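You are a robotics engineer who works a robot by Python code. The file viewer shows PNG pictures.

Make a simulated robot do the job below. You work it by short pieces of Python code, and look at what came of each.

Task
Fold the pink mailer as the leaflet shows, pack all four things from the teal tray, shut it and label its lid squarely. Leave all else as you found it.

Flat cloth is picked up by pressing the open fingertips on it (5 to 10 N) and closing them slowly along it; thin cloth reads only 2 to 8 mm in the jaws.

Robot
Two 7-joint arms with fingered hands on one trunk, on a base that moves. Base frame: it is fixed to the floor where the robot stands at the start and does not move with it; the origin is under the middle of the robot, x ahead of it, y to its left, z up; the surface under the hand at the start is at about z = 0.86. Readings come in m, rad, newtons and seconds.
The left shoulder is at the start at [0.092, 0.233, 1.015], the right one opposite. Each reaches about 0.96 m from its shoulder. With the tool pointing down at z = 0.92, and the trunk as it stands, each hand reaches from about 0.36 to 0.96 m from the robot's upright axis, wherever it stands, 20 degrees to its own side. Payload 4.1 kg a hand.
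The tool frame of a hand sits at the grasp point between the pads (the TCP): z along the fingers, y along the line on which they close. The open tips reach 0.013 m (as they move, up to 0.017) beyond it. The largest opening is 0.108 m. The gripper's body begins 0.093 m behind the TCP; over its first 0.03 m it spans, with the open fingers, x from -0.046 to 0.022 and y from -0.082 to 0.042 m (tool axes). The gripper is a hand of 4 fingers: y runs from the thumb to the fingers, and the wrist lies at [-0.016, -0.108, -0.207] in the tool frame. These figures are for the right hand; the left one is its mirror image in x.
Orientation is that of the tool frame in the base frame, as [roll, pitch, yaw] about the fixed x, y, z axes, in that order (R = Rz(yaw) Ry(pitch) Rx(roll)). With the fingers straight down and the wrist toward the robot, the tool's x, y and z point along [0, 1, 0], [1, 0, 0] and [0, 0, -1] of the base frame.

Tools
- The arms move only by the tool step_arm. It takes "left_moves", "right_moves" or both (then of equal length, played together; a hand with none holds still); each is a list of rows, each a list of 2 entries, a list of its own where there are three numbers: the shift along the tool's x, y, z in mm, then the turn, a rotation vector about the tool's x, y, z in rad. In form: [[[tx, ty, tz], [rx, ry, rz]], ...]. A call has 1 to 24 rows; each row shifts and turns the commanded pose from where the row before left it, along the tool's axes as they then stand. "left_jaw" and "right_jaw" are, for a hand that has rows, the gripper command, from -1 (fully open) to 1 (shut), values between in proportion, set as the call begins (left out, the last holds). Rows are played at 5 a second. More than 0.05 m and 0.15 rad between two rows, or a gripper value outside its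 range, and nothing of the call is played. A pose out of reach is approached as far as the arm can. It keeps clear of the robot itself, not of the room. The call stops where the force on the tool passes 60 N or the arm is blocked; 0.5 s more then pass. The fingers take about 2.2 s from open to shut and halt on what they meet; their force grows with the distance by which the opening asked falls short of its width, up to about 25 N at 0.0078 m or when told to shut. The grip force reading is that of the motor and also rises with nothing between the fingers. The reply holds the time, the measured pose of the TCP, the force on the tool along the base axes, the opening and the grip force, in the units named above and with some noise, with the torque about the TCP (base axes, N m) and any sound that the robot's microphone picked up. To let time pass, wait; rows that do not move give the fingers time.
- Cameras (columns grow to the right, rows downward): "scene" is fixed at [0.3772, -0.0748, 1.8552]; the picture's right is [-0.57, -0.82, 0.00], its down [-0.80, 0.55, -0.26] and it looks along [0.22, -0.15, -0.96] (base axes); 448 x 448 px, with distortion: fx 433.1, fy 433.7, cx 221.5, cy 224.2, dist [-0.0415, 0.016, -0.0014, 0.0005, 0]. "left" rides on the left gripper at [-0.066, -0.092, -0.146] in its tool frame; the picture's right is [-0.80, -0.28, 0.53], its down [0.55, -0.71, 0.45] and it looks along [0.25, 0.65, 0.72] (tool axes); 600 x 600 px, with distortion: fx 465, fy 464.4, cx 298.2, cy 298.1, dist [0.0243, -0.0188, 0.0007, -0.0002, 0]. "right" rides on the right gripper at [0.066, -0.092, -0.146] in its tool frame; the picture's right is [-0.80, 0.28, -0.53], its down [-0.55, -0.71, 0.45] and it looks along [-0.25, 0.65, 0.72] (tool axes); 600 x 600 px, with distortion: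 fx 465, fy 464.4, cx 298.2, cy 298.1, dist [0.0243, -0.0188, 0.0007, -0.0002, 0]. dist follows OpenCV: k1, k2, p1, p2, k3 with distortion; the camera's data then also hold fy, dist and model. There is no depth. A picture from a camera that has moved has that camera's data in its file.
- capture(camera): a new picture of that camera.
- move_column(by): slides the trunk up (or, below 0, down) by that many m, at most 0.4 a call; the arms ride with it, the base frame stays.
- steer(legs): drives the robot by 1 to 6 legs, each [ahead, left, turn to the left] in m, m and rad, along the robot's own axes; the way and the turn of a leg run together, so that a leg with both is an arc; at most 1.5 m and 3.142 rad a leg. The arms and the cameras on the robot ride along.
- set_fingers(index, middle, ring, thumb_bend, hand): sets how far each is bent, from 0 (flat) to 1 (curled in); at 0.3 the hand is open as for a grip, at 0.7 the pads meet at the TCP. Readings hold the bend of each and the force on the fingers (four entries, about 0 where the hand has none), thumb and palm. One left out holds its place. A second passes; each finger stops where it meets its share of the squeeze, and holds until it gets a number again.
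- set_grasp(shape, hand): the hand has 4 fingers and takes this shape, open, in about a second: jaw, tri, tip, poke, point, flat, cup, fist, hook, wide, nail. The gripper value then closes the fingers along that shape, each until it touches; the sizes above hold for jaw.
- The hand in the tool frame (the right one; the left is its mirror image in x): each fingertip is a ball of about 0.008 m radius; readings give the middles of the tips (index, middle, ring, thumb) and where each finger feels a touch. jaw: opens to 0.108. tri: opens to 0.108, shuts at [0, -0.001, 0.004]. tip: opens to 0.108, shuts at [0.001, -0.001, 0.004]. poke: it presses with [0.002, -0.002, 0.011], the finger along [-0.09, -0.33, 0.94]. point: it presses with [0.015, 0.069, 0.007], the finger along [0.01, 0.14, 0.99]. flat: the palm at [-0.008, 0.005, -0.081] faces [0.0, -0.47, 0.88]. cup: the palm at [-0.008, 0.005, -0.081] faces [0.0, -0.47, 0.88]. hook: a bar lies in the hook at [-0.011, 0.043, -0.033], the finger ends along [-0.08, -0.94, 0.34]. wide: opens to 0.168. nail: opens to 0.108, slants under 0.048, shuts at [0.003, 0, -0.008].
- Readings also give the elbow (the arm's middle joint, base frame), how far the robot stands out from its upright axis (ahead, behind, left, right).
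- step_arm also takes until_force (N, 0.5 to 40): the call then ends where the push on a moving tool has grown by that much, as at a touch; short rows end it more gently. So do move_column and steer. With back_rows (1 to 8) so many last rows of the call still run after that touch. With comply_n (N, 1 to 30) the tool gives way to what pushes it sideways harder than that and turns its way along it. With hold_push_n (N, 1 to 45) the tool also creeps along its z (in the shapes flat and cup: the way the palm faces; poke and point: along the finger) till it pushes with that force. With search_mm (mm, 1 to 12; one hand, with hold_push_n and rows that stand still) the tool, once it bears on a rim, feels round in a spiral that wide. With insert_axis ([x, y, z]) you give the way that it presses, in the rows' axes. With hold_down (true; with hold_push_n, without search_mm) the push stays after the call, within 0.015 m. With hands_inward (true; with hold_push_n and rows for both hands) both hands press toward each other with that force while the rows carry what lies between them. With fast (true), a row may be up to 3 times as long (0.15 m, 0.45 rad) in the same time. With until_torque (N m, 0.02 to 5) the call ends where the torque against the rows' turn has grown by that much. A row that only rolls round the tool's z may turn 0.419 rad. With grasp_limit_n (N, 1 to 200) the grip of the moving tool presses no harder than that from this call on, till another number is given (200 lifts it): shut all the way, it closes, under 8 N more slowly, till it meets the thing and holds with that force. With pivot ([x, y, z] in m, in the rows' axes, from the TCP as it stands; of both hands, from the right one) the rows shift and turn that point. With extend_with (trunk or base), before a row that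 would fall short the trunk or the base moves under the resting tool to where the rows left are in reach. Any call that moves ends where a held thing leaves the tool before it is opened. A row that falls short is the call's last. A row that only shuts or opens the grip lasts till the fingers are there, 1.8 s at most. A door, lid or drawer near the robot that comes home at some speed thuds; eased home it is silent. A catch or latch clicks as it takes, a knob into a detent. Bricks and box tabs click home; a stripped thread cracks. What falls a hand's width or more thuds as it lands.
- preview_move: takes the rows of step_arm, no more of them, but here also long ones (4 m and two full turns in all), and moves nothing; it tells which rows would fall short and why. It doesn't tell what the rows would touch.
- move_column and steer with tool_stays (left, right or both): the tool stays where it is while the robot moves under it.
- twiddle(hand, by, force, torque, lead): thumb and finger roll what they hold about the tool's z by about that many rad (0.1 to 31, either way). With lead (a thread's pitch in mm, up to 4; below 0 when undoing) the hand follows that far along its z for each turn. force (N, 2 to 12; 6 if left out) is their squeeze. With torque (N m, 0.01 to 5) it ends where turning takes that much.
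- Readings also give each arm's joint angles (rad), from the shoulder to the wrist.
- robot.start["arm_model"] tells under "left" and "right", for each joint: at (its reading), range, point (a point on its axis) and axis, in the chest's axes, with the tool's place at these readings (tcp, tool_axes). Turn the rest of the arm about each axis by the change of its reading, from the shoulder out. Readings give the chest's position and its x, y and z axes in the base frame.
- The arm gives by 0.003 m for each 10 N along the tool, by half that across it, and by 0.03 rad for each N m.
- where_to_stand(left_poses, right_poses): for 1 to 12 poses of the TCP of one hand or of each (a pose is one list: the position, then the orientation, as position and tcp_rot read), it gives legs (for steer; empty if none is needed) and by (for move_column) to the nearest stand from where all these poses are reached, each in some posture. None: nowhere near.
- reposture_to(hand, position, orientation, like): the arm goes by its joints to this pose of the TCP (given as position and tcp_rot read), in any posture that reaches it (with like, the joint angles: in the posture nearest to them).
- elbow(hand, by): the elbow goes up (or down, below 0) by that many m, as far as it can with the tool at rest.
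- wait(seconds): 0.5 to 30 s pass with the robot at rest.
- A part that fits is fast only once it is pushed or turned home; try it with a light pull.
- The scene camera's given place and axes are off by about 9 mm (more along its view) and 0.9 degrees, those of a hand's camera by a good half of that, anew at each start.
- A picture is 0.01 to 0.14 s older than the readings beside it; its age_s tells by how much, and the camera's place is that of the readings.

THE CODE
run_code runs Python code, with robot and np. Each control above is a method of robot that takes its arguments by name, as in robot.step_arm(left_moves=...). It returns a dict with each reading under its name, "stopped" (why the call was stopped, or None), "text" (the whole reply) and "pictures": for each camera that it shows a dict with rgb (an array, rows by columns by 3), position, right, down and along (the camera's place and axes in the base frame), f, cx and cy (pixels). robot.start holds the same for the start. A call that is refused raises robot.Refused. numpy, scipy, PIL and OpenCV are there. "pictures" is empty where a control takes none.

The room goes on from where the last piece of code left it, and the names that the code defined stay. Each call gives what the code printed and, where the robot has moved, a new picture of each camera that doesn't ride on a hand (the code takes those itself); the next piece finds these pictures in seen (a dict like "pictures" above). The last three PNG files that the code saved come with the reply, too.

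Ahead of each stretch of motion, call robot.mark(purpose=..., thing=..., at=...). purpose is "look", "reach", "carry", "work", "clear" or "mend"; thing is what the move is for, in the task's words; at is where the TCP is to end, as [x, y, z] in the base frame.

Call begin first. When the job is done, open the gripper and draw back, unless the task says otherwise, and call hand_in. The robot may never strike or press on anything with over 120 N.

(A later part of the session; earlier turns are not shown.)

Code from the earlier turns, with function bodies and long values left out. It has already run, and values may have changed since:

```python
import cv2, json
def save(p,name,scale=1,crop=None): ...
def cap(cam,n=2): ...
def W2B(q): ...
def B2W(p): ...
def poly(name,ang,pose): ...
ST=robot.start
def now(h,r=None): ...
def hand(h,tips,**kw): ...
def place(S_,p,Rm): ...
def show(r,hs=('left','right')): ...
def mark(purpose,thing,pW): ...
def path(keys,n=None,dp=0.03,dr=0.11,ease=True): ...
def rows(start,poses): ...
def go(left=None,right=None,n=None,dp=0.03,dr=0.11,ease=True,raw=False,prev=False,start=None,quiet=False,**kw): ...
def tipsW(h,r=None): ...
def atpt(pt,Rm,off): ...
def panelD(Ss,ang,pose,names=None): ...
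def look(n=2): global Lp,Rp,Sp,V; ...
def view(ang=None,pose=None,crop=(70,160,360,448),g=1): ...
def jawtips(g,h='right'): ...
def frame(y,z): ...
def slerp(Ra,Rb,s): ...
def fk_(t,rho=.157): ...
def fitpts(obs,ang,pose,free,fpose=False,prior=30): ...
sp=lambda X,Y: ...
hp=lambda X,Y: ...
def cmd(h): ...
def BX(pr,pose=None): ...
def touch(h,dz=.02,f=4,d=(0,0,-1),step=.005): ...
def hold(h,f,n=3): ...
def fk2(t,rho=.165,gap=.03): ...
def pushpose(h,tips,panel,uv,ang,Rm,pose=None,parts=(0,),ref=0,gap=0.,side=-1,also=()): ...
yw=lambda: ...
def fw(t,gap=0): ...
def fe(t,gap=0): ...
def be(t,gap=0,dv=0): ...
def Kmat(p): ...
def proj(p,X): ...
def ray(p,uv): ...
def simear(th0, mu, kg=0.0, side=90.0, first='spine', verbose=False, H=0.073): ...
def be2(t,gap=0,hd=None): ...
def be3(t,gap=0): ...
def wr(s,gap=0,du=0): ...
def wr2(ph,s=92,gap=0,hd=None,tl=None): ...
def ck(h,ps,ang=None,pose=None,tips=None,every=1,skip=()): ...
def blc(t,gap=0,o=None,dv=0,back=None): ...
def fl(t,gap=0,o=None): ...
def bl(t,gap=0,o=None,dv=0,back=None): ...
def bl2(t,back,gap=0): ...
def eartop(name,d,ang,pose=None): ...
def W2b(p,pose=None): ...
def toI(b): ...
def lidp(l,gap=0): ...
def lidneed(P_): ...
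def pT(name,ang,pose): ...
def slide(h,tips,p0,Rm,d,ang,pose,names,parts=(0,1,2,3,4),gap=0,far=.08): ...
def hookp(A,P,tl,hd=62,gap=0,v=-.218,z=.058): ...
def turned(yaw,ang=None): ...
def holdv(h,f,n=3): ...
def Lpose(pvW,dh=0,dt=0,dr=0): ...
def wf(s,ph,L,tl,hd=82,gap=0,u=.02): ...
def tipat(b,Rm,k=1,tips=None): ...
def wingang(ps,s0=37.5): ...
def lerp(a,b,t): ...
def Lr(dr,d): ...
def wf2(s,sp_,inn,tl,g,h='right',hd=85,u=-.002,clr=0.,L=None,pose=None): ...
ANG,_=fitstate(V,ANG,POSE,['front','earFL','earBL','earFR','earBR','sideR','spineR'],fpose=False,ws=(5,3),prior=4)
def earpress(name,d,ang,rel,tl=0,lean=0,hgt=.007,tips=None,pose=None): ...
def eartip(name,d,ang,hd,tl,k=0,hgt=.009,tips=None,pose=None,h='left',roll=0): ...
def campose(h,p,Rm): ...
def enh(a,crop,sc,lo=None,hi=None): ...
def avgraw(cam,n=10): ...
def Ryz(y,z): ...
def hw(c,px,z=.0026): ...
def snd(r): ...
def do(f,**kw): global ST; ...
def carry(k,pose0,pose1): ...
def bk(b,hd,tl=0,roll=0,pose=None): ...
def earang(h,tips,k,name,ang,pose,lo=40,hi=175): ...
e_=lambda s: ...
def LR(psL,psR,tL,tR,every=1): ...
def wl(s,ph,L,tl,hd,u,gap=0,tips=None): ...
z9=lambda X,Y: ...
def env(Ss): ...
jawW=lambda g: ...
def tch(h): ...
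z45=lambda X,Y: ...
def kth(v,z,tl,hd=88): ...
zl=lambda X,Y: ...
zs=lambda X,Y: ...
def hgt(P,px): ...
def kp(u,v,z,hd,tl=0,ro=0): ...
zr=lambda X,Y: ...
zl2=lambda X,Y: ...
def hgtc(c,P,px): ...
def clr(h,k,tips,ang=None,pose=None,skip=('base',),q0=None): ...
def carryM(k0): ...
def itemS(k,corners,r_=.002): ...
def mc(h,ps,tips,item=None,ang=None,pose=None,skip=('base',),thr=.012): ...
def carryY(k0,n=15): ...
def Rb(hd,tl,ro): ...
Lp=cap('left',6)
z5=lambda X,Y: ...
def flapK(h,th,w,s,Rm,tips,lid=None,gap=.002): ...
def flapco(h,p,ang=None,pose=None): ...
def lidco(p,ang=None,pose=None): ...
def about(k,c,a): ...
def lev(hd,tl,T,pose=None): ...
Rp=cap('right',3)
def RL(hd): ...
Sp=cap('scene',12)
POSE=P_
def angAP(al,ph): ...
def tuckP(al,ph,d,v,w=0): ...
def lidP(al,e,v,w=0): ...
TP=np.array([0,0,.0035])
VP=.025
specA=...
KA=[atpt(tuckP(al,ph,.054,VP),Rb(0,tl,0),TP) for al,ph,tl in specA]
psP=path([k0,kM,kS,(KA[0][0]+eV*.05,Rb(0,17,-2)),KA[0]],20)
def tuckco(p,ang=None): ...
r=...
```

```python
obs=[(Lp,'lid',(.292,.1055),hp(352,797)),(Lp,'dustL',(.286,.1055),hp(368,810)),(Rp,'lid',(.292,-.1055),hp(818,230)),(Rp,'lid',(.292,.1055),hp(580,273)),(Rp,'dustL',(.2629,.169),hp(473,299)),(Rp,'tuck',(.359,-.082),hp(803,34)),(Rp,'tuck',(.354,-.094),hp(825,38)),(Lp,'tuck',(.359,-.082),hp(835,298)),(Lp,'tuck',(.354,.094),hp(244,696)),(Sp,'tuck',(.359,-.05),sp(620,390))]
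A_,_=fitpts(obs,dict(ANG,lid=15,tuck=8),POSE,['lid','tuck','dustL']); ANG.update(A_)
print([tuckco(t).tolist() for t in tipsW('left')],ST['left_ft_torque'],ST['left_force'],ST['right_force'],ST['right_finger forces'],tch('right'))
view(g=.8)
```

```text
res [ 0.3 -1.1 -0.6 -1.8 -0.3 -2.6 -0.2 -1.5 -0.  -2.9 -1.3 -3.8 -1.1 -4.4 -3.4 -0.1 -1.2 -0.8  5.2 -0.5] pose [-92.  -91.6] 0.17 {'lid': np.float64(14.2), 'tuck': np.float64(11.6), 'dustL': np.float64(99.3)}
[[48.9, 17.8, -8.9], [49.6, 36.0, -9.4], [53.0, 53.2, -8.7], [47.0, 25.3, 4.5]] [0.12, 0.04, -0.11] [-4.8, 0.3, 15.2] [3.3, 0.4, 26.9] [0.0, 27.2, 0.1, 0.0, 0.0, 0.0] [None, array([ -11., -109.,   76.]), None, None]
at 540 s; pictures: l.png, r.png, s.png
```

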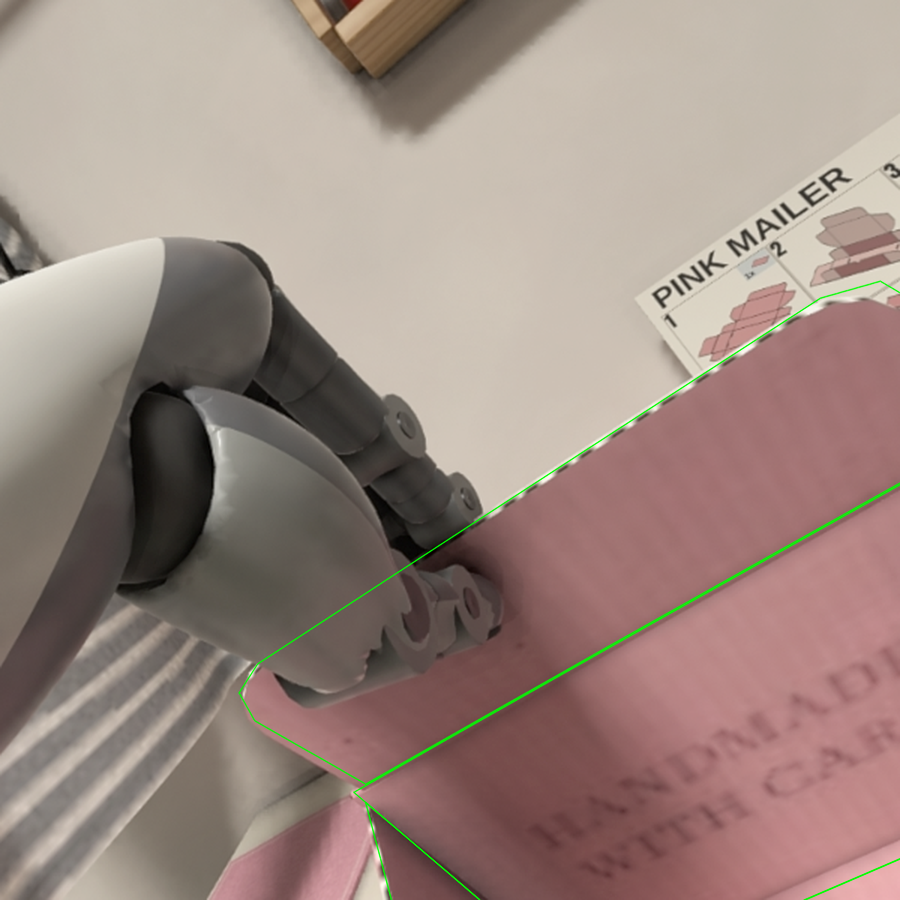

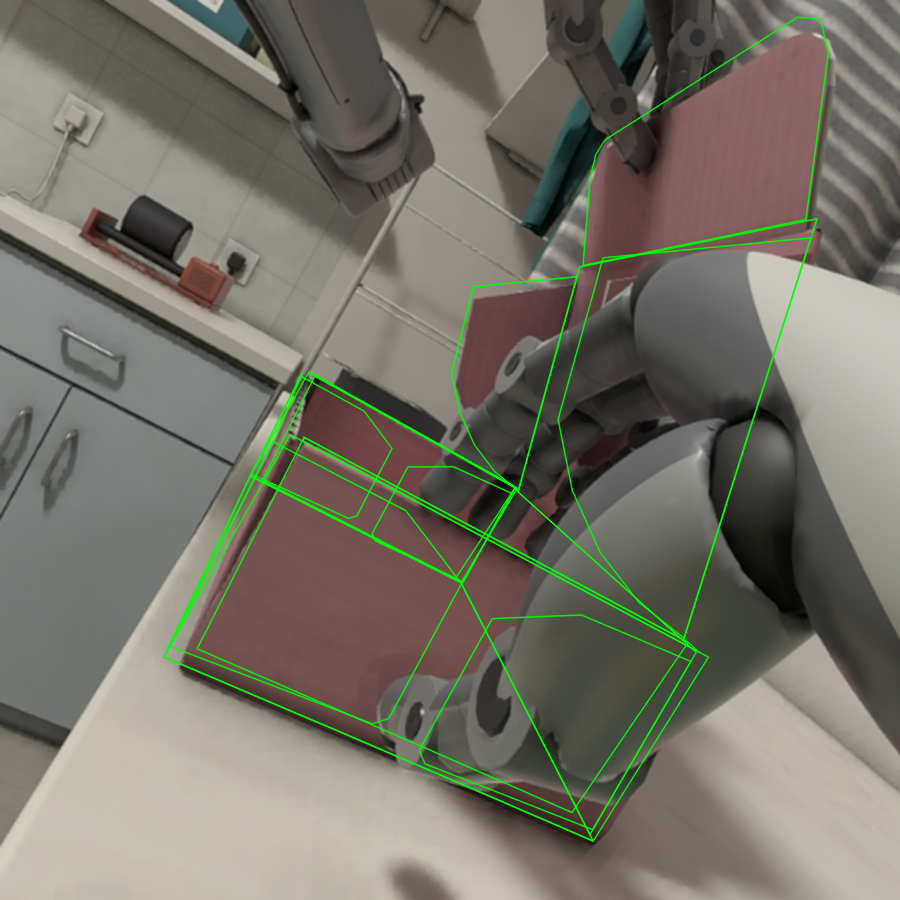

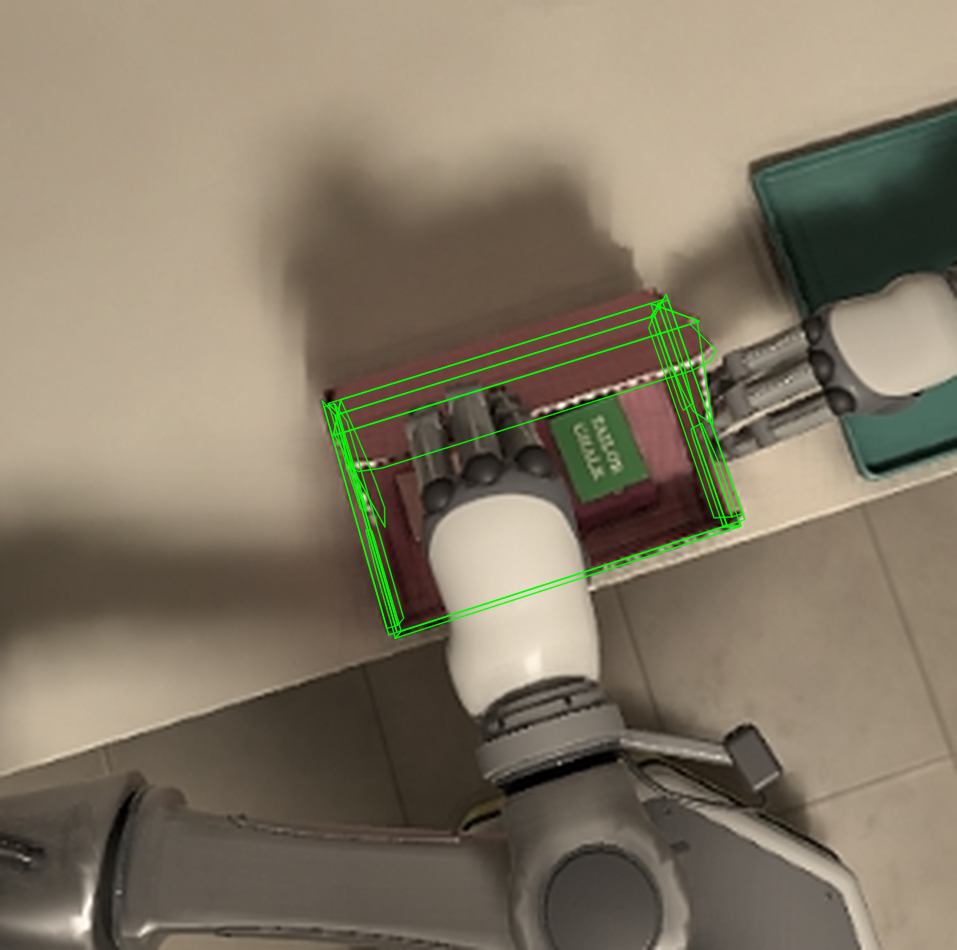

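```python
obs2=obs+[(Sp,'back',(.148,-.1055),sp(655,290)),(Sp,'back',(.148,.1055),sp(330,391))]
A_,_=fitpts(obs2,ANG,POSE,['lid','tuck','dustL','back']); print([tuckco(t,A_).tolist() for t in tipsW('left')])
ANG['back']=90
kc=KA[4]; kn=now('left'); print('cmd',(W2b(kc[0])*1e3).round(),(W2b(cmd('left')[0])*1e3).round(),'now',(W2b(kn[0])*1e3).round())
specB=[(78,25,43),(81,36,45),(84,47,48),(86,58,52),(87,69,56),(88,80,60),(89,91,64),(90,101,67)]
KB2=[atpt(tuckP(al,ph,.048,VP)-[0,0,.002],Rb(0,tl,0),TP) for al,ph,tl in specB]
for k in KB2: print((W2b(k[0])*1e3).round(),end=' ')
print(robot.preview_move(left_moves=rows(kc,KB2))['text'].split('\n')[0])
```

```text
res [ 1.5 -0.3  0.6 -1.2 -0.7 -0.6 -0.4 -0.4  0.  -0.3 -1.  -1.7 -0.9 -2.2 -3.   1.7  0.5 -0.4  4.4 -2.  -3.9  0.4  2.9 -1.9] pose [-92.  -91.6] 0.17 {'lid': np.float64(24.1), 'tuck': np.float64(7.5), 'dustL': np.float64(98.6), 'back': np.float64(85.2)}
[[51.9, 17.8, -8.2], [52.6, 36.0, -8.7], [55.9, 53.2, -8.0], [49.7, 25.3, 5.1]]
cmd [ 14.  25. 256.] [ 14.  26. 256.] now [ 11.  26. 261.]
[ 15.  25. 254.] [ 17.  25. 251.] [ 20.  25. 247.] [ 21.  25. 241.] [ 20.  25. 233.] [ 20.  25. 225.] [ 22.  25. 216.] [ 26.  25. 209.] every row is in reach
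at 540 s; pictures: scene
```

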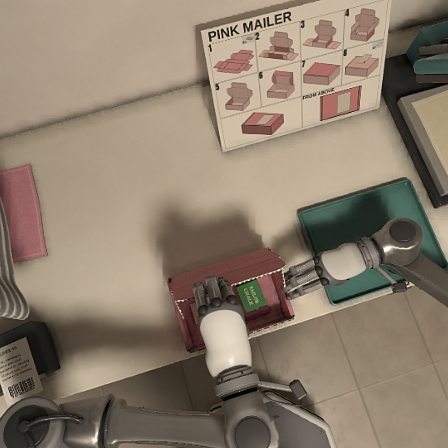

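```python
specB=[(76,15,49),(80,22,55),(83,30,60),(85,40,63),(86,51,64)]
KB2=[atpt(tuckP(al,ph,.050,VP)-[0,0,.002],Rb(0,tl,0),TP) for al,ph,tl in specB]
for k in KB2: print((W2b(k[0])*1e3).round(),end=' ')
txt=robot.preview_move(left_moves=rows(kc,KB2))['text'].split('\n')[0]; print(txt)
if txt.startswith('every'):
    r=go(left=[kc]+KB2,raw=True,start={'left':kc},left_jaw=1,grasp_limit_n=25); print(r['left_fingertips'],r.get('left_touch'),r['left_ft_torque'],r['right_force'],r['right_finger forces'])
    ANG.update(angAP(*specB[-1][:2])); print([tuckco(t).tolist() for t in tipsW('left')])
look(3); view(g=.8)
```

```text
[ 14.  25. 258.] [ 22.  25. 259.] [ 25.  25. 257.] [ 25.  25. 253.] [ 22.  25. 246.] every row is in reach
t 541.5 stopped: None
left W [-72.3 -65.4 251.1] y [ 0.438 -0.003  0.899] z [ 0.899  0.001 -0.438] F [-3.2  0.6  8.5] gap 0.0 ff [16.5, 6.4, 5.2, 0.0, 23.2, 0.0] q [ 0.91  0.44 -1.44  2.04 -0.84 -1.74  1.54]
  > left joints allow a turn about the tool's z of: [2.967, -1.396]
  > stops so far: 1, the hardest at 65 N
[[-0.0102, 0.0037, 0.0056], [0.0101, 0.0053, 0.0044], [0.027, 0.0057, 0.0001], [-0.001, -0.0073, 0.0026]] [[-0.0106, 0.0006, 0.0047], [0.0101, -0.0003, 0.0027], [0.027, 0.0007, -0.0017], [-0.0015, -0.0028, 0.0036]] [0.08, -0.06, -0.03] [-0.6, 1.5, 27.6] [0.0, 27.9, 0.1, 0.1, 0.0, 0.1]
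[[51.7, 15.8, -5.0], [53.1, 36.1, -6.5], [57.4, 53.0, -6.3], [53.0, 25.1, 6.3]]
at 541 s; pictures: scene, l.png, r.png, s.png
```

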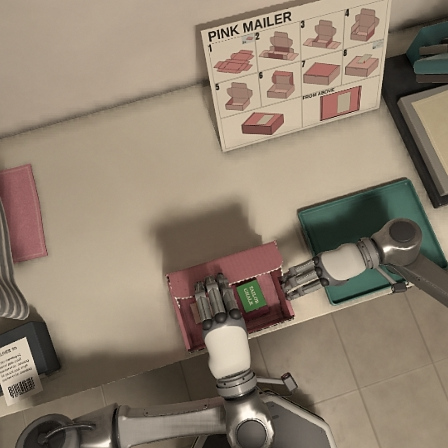

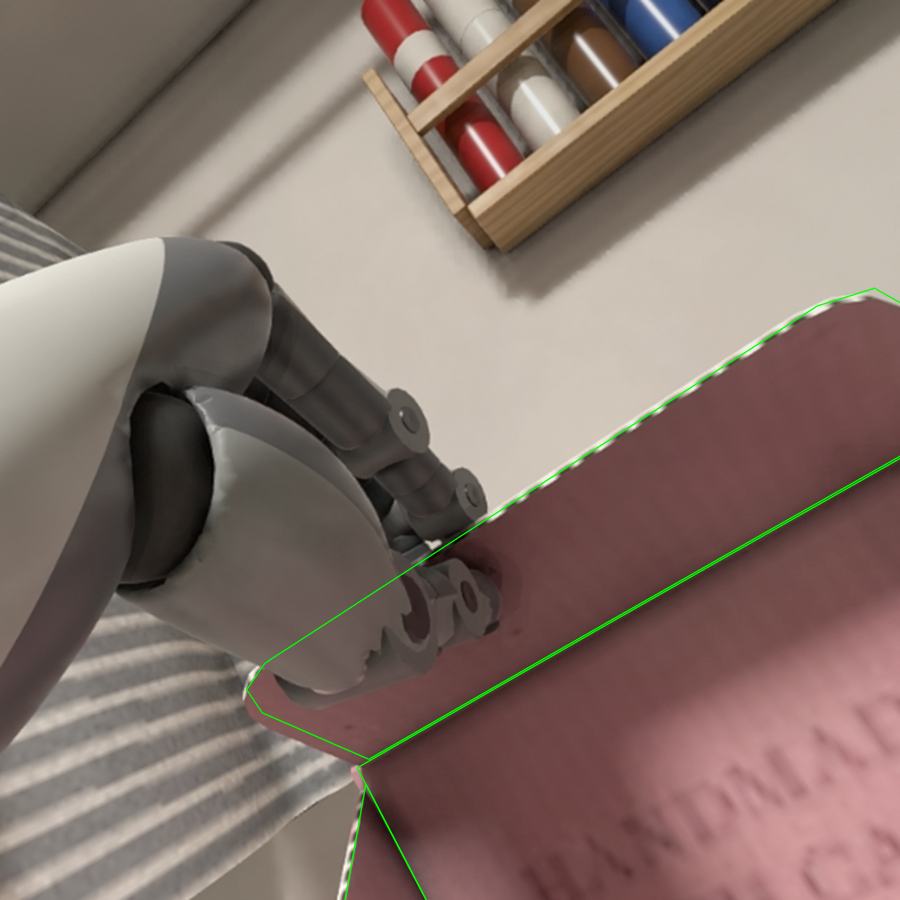

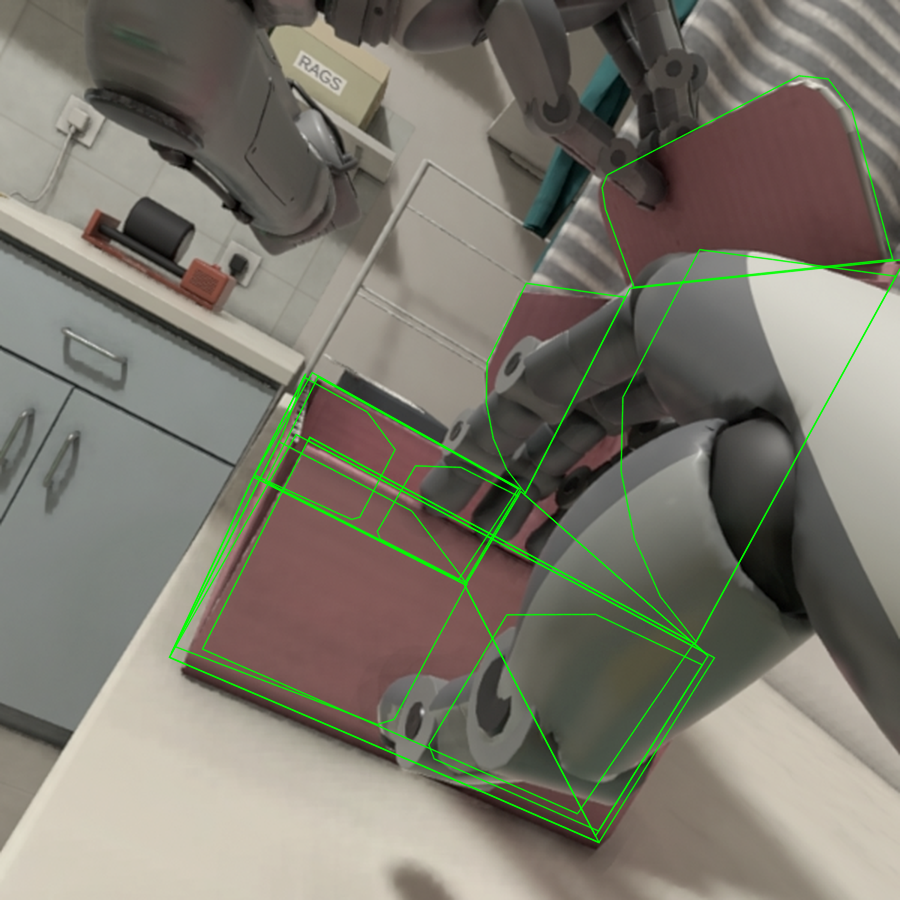

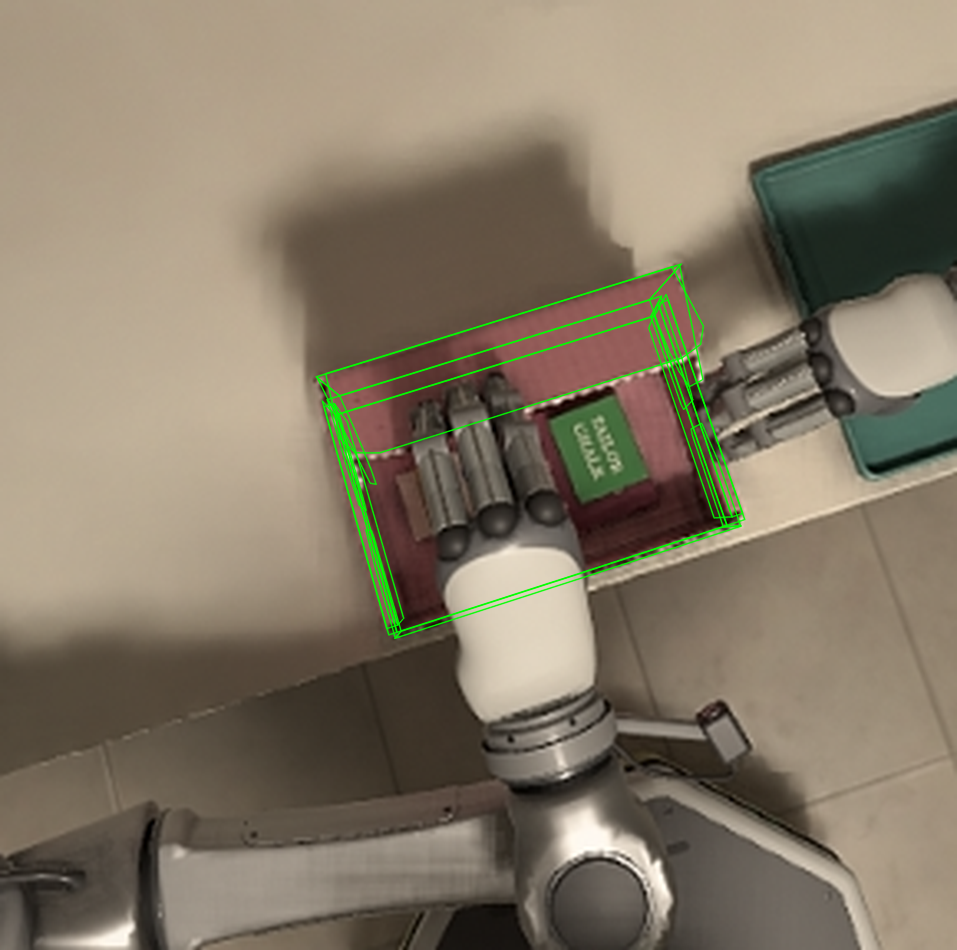

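```python
kc=KB2[-1]
specB=[(86,61,66),(86,71,69),(87,81,72),(87,91,75),(88,101,78)]
KB3=[atpt(tuckP(al,ph,.051,VP)-[0,0,.0015],Rb(0,tl,0),TP) for al,ph,tl in specB]
for k in KB3: print((W2b(k[0])*1e3).round(),end=' ')
txt=robot.preview_move(left_moves=rows(kc,KB3))['text'].split('\n')[0]; print(txt)
m=mc('left',KB3,ST['left_fingertips'],ang=[angAP(al,ph) for al,ph,tl in specB],skip=('base','tuck'),thr=.025)
if txt.startswith('every') and m>.005:
    r=go(left=KB3,raw=True,start={'left':kc},left_jaw=1,grasp_limit_n=10); print(r['left_fingertips'],r.get('left_touch'),r['left_ft_torque'],r['right_force'],r['right_finger forces'])
    ANG.update(angAP(*specB[-1][:2])); print([tuckco(t).tolist() for t in tipsW('left')])
look(3); view(g=.8)
```

```text
[ 17.  25. 240.] [ 13.  25. 231.] [ 14.  25. 223.] [ 14.  25. 214.] [ 18.  25. 206.] every row is in reach
all clear
t 543.0 stopped: None
left W [-75.8 -66.5 208.2] y [0.198 0.003 0.98 ] z [ 0.98  -0.004 -0.198] F [-0.9 -0.4  8.6] gap 0.0 ff [13.4, 4.9, 0.8, 0.0, 11.1, 0.0] q [ 0.82  0.43 -1.52  1.8  -1.18 -1.68  1.74]
  > left joints allow a turn about the tool's z of: [3.316, -1.745]
  > stops so far: 1, the hardest at 65 N
[[-0.0099, 0.0036, 0.0046], [0.01, 0.0059, 0.0035], [0.028, 0.0042, -0.0015], [-0.0006, -0.011, 0.0036]] [[-0.0086, -0.0007, 0.0076], [0.0071, 0.0018, 0.0092], [0.0268, -0.0009, 0.0023], [-0.0002, -0.0088, -0.0065]] [-0.13, -0.24, 0.02] [0.0, -0.3, 27.5] [0.0, 27.5, 0.0, 0.0, 0.1, 0.0]
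[[50.0, 15.1, -3.8], [49.9, 35.0, -6.2], [55.1, 53.0, -6.6], [56.9, 24.3, 9.1]]
at 543 s; pictures: scene, l.png, r.png, s.png
```

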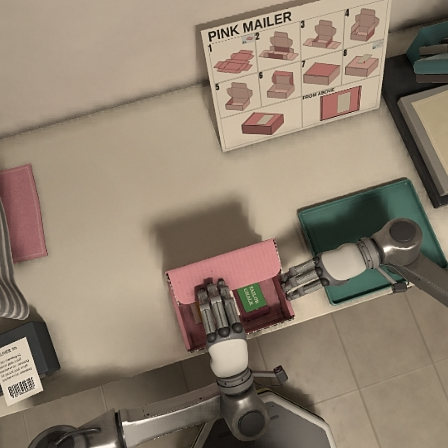

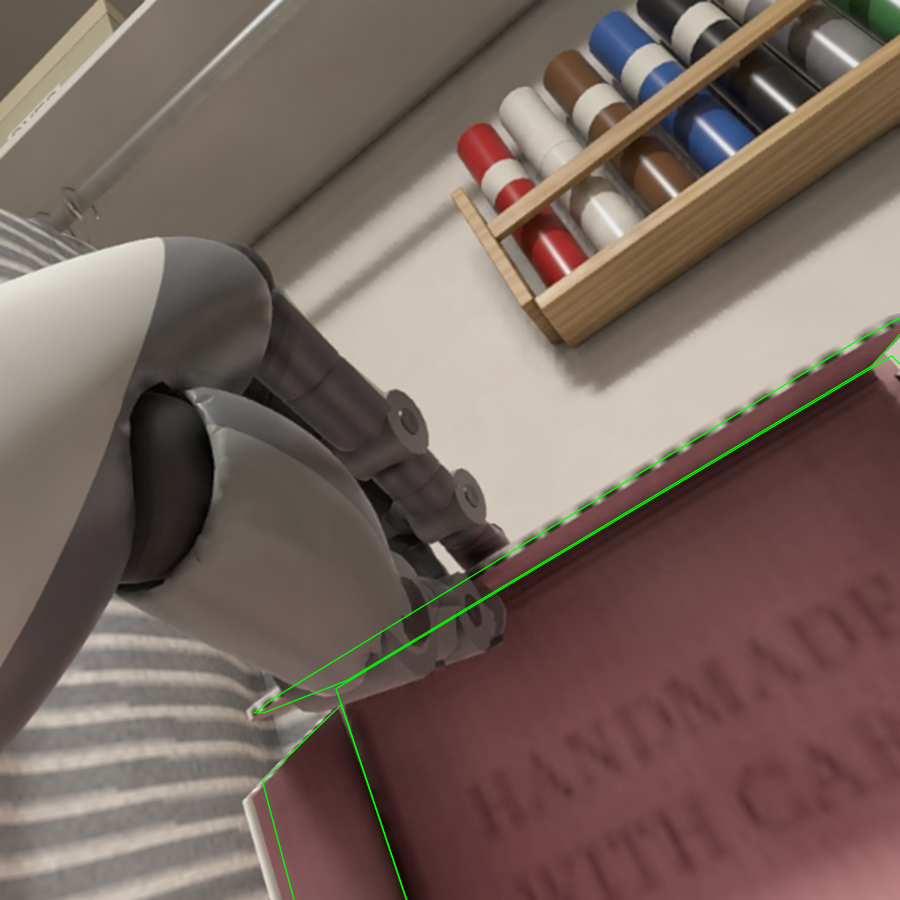

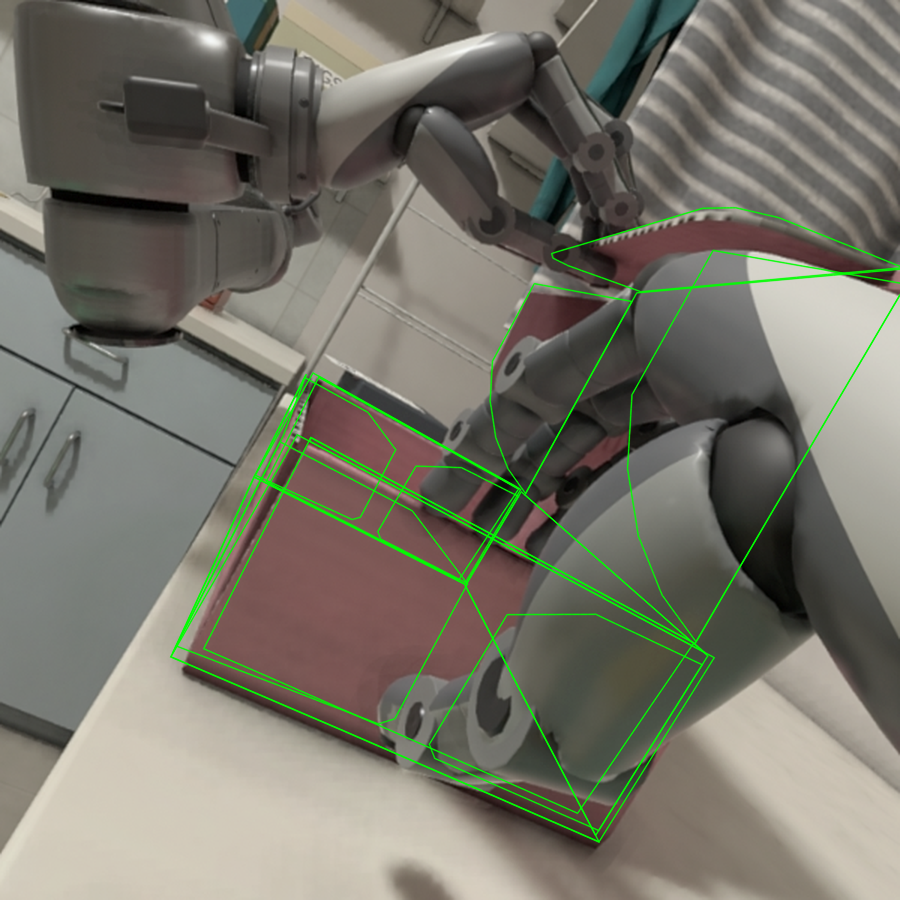

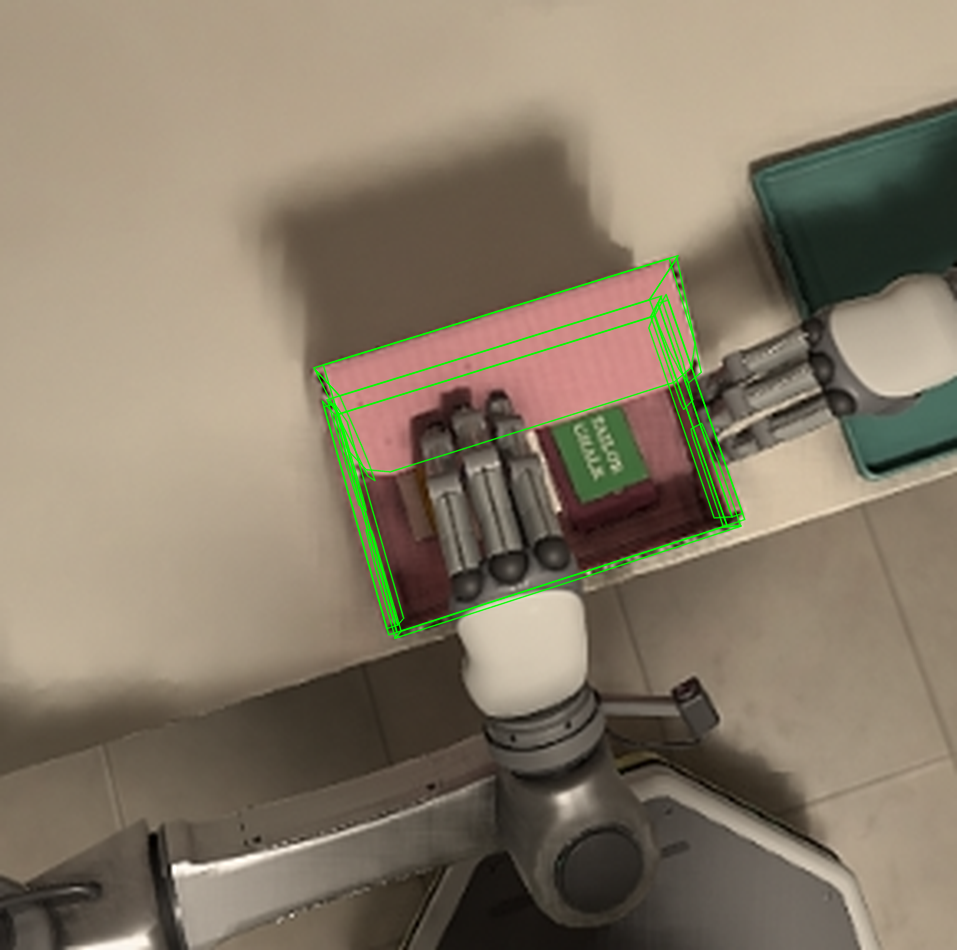

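```python
def jt(g): return jawtips(g,'left')
kc=cmd('left'); print((W2b(kc[0])*1e3).round(),(W2b(KB3[-1][0])*1e3).round()); kc=KB3[-1]
rel=[(88,98,76,.012),(88,90,71,.022),(88,80,64,.032),(87,69,56,.042),(87,58,48,.05),(86,47,40,.05)]
psR=[atpt(tuckP(al,ph,.052,VP-.002*i,-.0095),Rb(0,tl,0),jt(g)[0]*[0,1,1]) for i,(al,ph,tl,g) in enumerate(rel)]
angR=[angAP(al,ph) for al,ph,tl,g in rel]
T50=jt(.05); aR=angAP(86,42)
kH=atpt(tuckP(86,42,.053,0,-.030),Rb(0,16,0),T50[3])
kU=atpt(tuckP(86,42,.092,.006,-.004),Rb(0,24,0),T50[3]); kU0=atpt(tuckP(86,42,.082,.01,.025),Rb(0,32,0),T50[3])
ps2=path([psR[-1],kU0,kU,kH],10)
for k in psR+ps2: print((W2b(k[0])*1e3).round().astype(int),end=' ')
print()
Hs=lambda g: hand('left',jt(g))
for k,a,g in zip(psR+ps2,angR+[aR]*10,[r_[3] for r_ in rel]+[.05]*10):
    H_,tg=Hs(g); A=place(H_,*k); print('%d/%d'%(panelD(A[tg==3],a,POSE,['tuck'])['tuck']*1e3,panelD(A[tg<3],a,POSE,['tuck'])['tuck']*1e3),end=' ')
print(); print(robot.preview_move(left_moves=rows(kc,psR+ps2))['text'].split('\n')[0])
specC=[(84,43,.052,16),(78,47,.051,16),(71,55,.049,17),(63,65,.047,18),(55,74,.045,20),(47,83,.043,23),(40,91,.041,26),(35,98,.040,29),(31,103,.039,32),(27,104,.038,34),(23,102,.038,35)]
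KC=[atpt(tuckP(al,ph,d,0,-.0105),Rb(0,tl,0),T50[3]) for al,ph,d,tl in specC]
for k,(al,ph,d,tl) in zip(KC,specC):
    a=angAP(al,ph); print(al,ph,'thumb',(W2b(k[0]+k[1]@T50[3])*1e3).round(),'idx on lid',lidco(k[0]+k[1]@T50[0],a),'tip',(W2b(tuckP(al,ph,.0665,0))*1e3).round(),clr('left',k,T50,a,skip=('base','tuck'))[0])
print(robot.preview_move(left_moves=rows(kc,[kU,kH]+KC))['text'].split('\n')[0])
```

```text
[ 17.  25. 207.] [ 18.  25. 206.]
[ 11  25 206] [  9  23 209] [  7  21 215] [  2  19 222] [  3  17 230] [  4  15 240] [  6  13 249] [  9  11 260] [ 14   8 272] [ 19   6 284] [ 25   5 296] [ 33   3 301] [ 44   1 301] [ 57   0 298] [ 69  -2 294] [ 80  -3 289] 
7/1 17/1 27/1 37/1 45/1 46/1 44/4 34/14 25/25 18/37 17/49 17/57 14/64 14/70 18/75 21/78 
every row is in reach
84 43 thumb [ 29.  -0. 260.] idx on lid [200.2 -11.7 -37.4] tip [ 11.  -0. 261.] {'lid': 45, 'dustL': 102, 'dustR': 111}
78 47 thumb [  8.   0. 251.] idx on lid [190.6 -11.7 -35.8] tip [-11.  -0. 250.] {'lid': 44, 'dustL': 96, 'dustR': 105}
71 55 thumb [-15.   0. 234.] idx on lid [177.9 -11.7 -31.8] tip [-35.   0. 229.] {'lid': 38, 'dustL': 89, 'dustR': 99}
63 65 thumb [-37.  -0. 212.] idx on lid [162.6 -11.7 -26.9] tip [-56.  -0. 200.] {'lid': 25, 'dustL': 81, 'dustR': 93}
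55 74 thumb [-53.  -0. 188.] idx on lid [148.9 -11.7 -23.1] tip [-70.  -0. 171.] {'lid': 16, 'dustL': 77, 'dustR': 89}
47 83 thumb [-64.  -0. 163.] idx on lid [136.6 -11.7 -20.3] tip [-76.  -0. 141.] {'lid': 12, 'dustL': 75, 'front': 84}
40 91 thumb [-69.  -0. 142.] idx on lid [126.5 -11.7 -18.7] tip [-77.  -0. 115.] {'lid': 11, 'front': 62, 'dustL': 75}
35 98 thumb [-70.   0. 126.] idx on lid [119.5 -11.7 -17.8] tip [-73.   0.  98.] {'lid': 10, 'front': 46, 'dustL': 75}
31 103 thumb [-70.   0. 115.] idx on lid [115.1 -11.7 -18. ] tip [-68.  -0.  85.] {'lid': 10, 'front': 35, 'dustL': 75}
27 104 thumb [-72.  -0. 105.] idx on lid [112.6 -11.7 -17.8] tip [-68.   0.  75.] {'lid': 10, 'front': 25, 'dustL': 75}
23 102 thumb [-75.   0.  95.] idx on lid [111.  -11.7 -16.1] tip [-70.   0.  65.] {'lid': 8, 'front': 15, 'dustL': 74}
every row is in reach
at 543 s; pictures: scene
```

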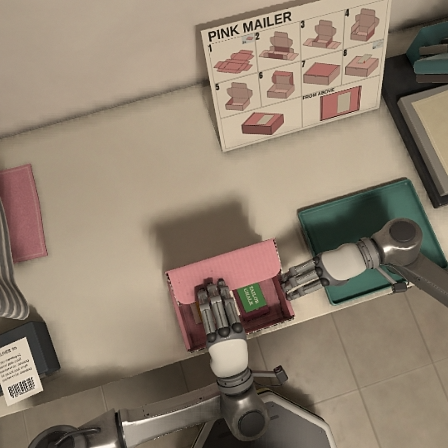

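```python
psR=[atpt(tuckP(al,ph,.048+.0008*i,VP-.002*i,-.0095),Rb(0,tl,0),jt(g)[0]*[0,1,1]) for i,(al,ph,tl,g) in enumerate(rel)]
ps2=path([psR[-1],kU0,kU,kH],10)
mark('reach','lid',kH[0])
r=go(left=[kc]+psR+ps2,raw=True,start={'left':kc},left_jaw=jawW(.05),grasp_limit_n=200); print(r['left_fingertips'],r['right_force'],r['right_finger forces'])
ANG.update(aR); look(4); view(g=.8)
```

```text
t 549.2 stopped: None
left W [-11.4 -91.4 288.7] y [ 0.961 -0.     0.276] z [ 0.276  0.005 -0.961] F [-0.2 -0.4 -0.2] gap 0.0504 ff [0.1, 0.0, 0.0, 0.0, 0.0, 0.0] q [ 1.    0.1  -0.71  1.92  0.02 -1.96  0.96]
  > left joints allow a turn about the tool's z of: [4.538, -0.349]
  > stops so far: 1, the hardest at 65 N
[[-0.0084, 0.033, 0.0044], [0.0102, 0.0329, 0.0037], [0.0263, 0.0329, -0.0002], [0.0021, -0.0329, 0.0034]] [1.7, 0.9, 26.8] [0.1, 27.1, 0.0, 0.0, 0.0, 0.0]
at 549 s; pictures: scene, l.png, r.png, s.png
```

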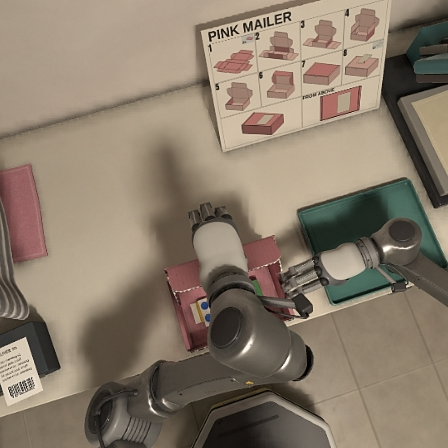

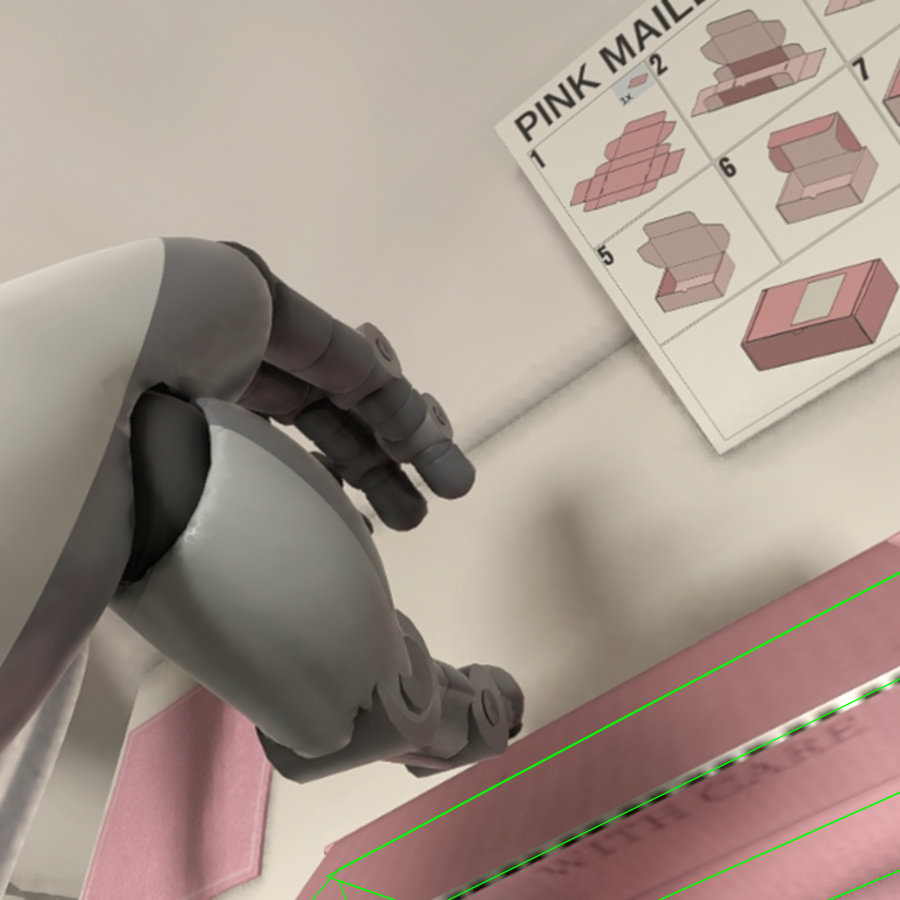

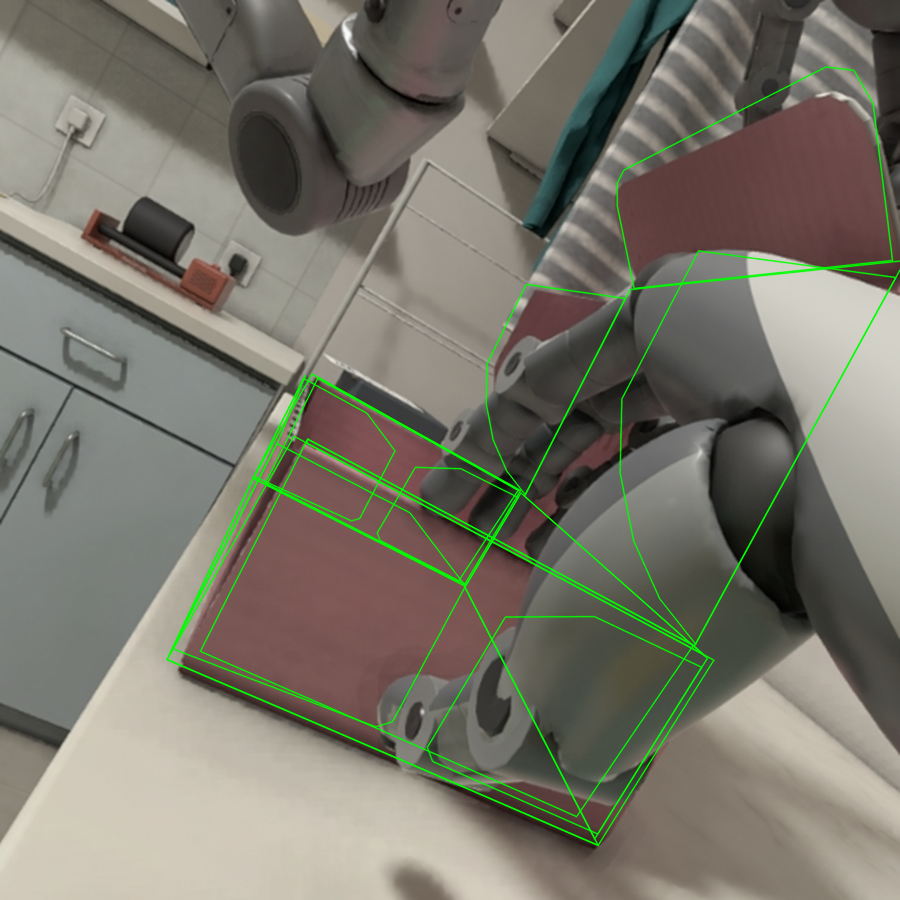

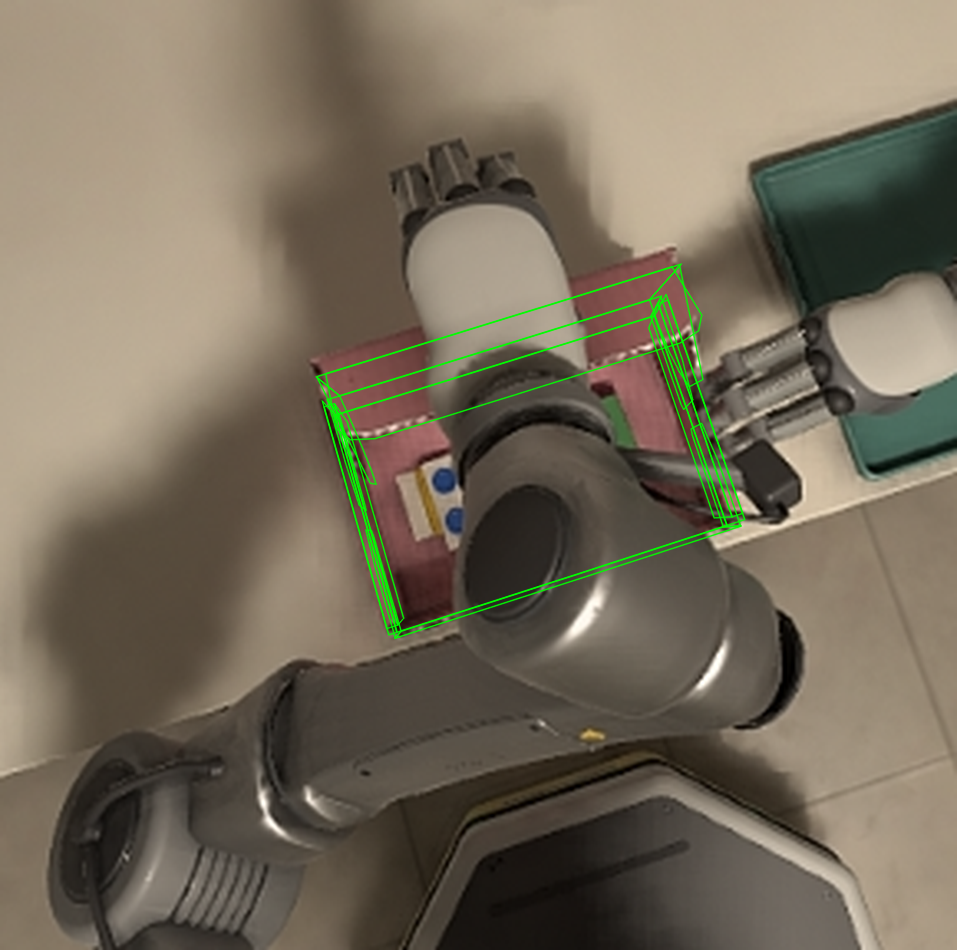

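```python
obs=[(Lp,'lid',(.292,.1055),hp(327,847)),(Rp,'tuck',(.359,-.082),hp(827,93)),(Rp,'tuck',(.359,.082),hp(626,184)),(Sp,'lid',(.292,.1055),sp(311,360)),(Sp,'lid',(.292,-.1055),sp(675,249)),(Sp,'tuck',(.359,.082),sp(372,433)),(Sp,'tuck',(.359,-.082),sp(675,342)),(Rp,'dustL',(.2629,.169),hp(529,291)),(Sp,'dustR',(.2629,-.169),sp(697,367))]
A_,_=fitpts(obs,dict(ANG,lid=0,tuck=53,back=89),POSE,['lid','tuck','dustL','dustR']); ANG.update(A_)
print('elbow',B2W(ST['left_elbow']).round(3),tuckco(tipsW('left')[3]),tch('right'))
T50=np.array(ST['left_fingertips']); ANG['back']=90
specC=[(88,54,.052,16),(82,57,.051,16),(75,62,.050,16),(68,68,.048,17),(61,74,.046,18),(54,81,.045,19),(47,87,.043,21),(41,93,.041,22),(36,99,.040,24),(32,103,.039,25),(28,105,.038,26),(24,103,.038,28)]
KC=[atpt(tuckP(al,ph,d,0,-.0105),Rb(0,tl,0),T50[3]) for al,ph,d,tl in specC]
for k,(al,ph,d,tl) in zip(KC,specC):
    a=angAP(al,ph); print(al,ph,'thumb',(W2b(k[0]+k[1]@T50[3])*1e3).round(),'idx on lid',lidco(k[0]+k[1]@T50[0],a),'tip',(W2b(tuckP(al,ph,.0665,0))*1e3).round(),clr('left',k,T50,a,skip=('base','tuck'))[0],
      'R',min(panelD(place(hand('right',ST['right_fingertips'])[0],*now('right')),a,POSE,['lid','dustR','tuck']).items(),key=lambda t:t[1])[1].round(4))
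print(robot.preview_move(left_moves=rows(now('left'),KC))['text'].split('\n')[0]); print(mc('left',KC,T50,ang=[angAP(*s_[:2]) for s_ in specC],skip=('base','tuck','lid'),thr=.03))
```

```text
res [-0.2  0.1 -0.9 -0.7 -0.8 -0.2  0.   0.1  0.2 -0.4  0.5 -0.1  0.3 -1.6 -0.1 -0.3 -0.1 -0.4] pose [-92.  -91.6] 0.17 {'lid': np.float64(1.8), 'tuck': np.float64(52.7), 'dustL': np.float64(71.0), 'dustR': np.float64(94.7)}
elbow [-0.243  0.147  0.21 ] [ 54.7   2.2 -31.5] [None, array([  -9., -108.,   76.]), None, None]
88 54 thumb [ 34.  -0. 256.] idx on lid [198.5 -10.5 -28.3] tip [ 16.  -0. 256.] {'lid': 45, 'dustL': 100, 'dustR': 108} R 0.0135
82 57 thumb [ 14.  -0. 248.] idx on lid [189.3 -10.5 -28.3] tip [ -4.  -0. 245.] {'lid': 44, 'dustL': 94, 'dustR': 104} R 0.0104
75 62 thumb [ -8.  -0. 235.] idx on lid [177.4 -10.5 -26.7] tip [-26.   0. 229.] {'lid': 35, 'dustL': 88, 'dustR': 98} R 0.0091
68 68 thumb [-26.  -0. 218.] idx on lid [165.5 -10.5 -25. ] tip [-45.  -0. 208.] {'lid': 25, 'dustL': 83, 'dustR': 94} R 0.0052
61 74 thumb [-41.   0. 200.] idx on lid [153.7 -10.5 -23.2] tip [-59.   0. 185.] {'lid': 17, 'dustL': 79, 'dustR': 91} R 0.0045
54 81 thumb [-54.  -0. 180.] idx on lid [141.7 -10.5 -19.9] tip [-68.  -0. 161.] {'lid': 12, 'dustL': 76, 'dustR': 89} R 0.0037
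47 87 thumb [-62.  -0. 160.] idx on lid [131.6 -10.5 -18.3] tip [-73.  -0. 137.] {'lid': 10, 'dustL': 76, 'front': 81} R 0.0029
41 93 thumb [-67.  -0. 143.] idx on lid [122.  -10.5 -16.8] tip [-74.  -0. 116.] {'lid': 9, 'front': 64, 'dustL': 75} R 0.0022
36 99 thumb [-68.   0. 128.] idx on lid [114.8 -10.5 -15.4] tip [-71.   0. 100.] {'lid': 7, 'front': 49, 'dustL': 75} R 0.0016
32 103 thumb [-69.   0. 117.] idx on lid [109.2 -10.5 -14.4] tip [-68.  -0.  88.] {'lid': 6, 'front': 38, 'dustL': 75} R 0.0011
28 105 thumb [-70.  -0. 107.] idx on lid [105.3 -10.5 -13.3] tip [-67.   0.  77.] {'lid': 5, 'front': 28, 'dustL': 75} R 0.0006
24 103 thumb [-74.   0.  97.] idx on lid [104.8 -10.5 -11.9] tip [-69.   0.  67.] {'lid': 4, 'front': 18, 'dustL': 75} R 0.0
every row is in reach
10 hand:front 28; 11 hand:front 18
0.0176412256185937
at 549 s; pictures: scene
```

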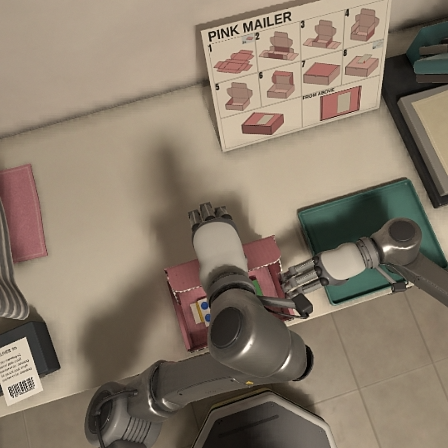

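```python
Sp=cap('scene',16); im=enh(Sp['rgb'].astype(float),(155,260,205,360),9,lo=0,hi=255); im2=im.copy()
for th,col in ((96,(0,255,0)),(71,(0,0,255))):
    q=proj(Sp,W2B(poly('dustL',dict(ANG,dustL=th),POSE))); q=((q-[155,260]+.5)*9-.5).round().astype(np.int32); cv2.polylines(im2,[q],True,col,1)
save(np.concatenate([im,im2],1),'s.png')
```

```text
at 549 s; pictures: s.png
```

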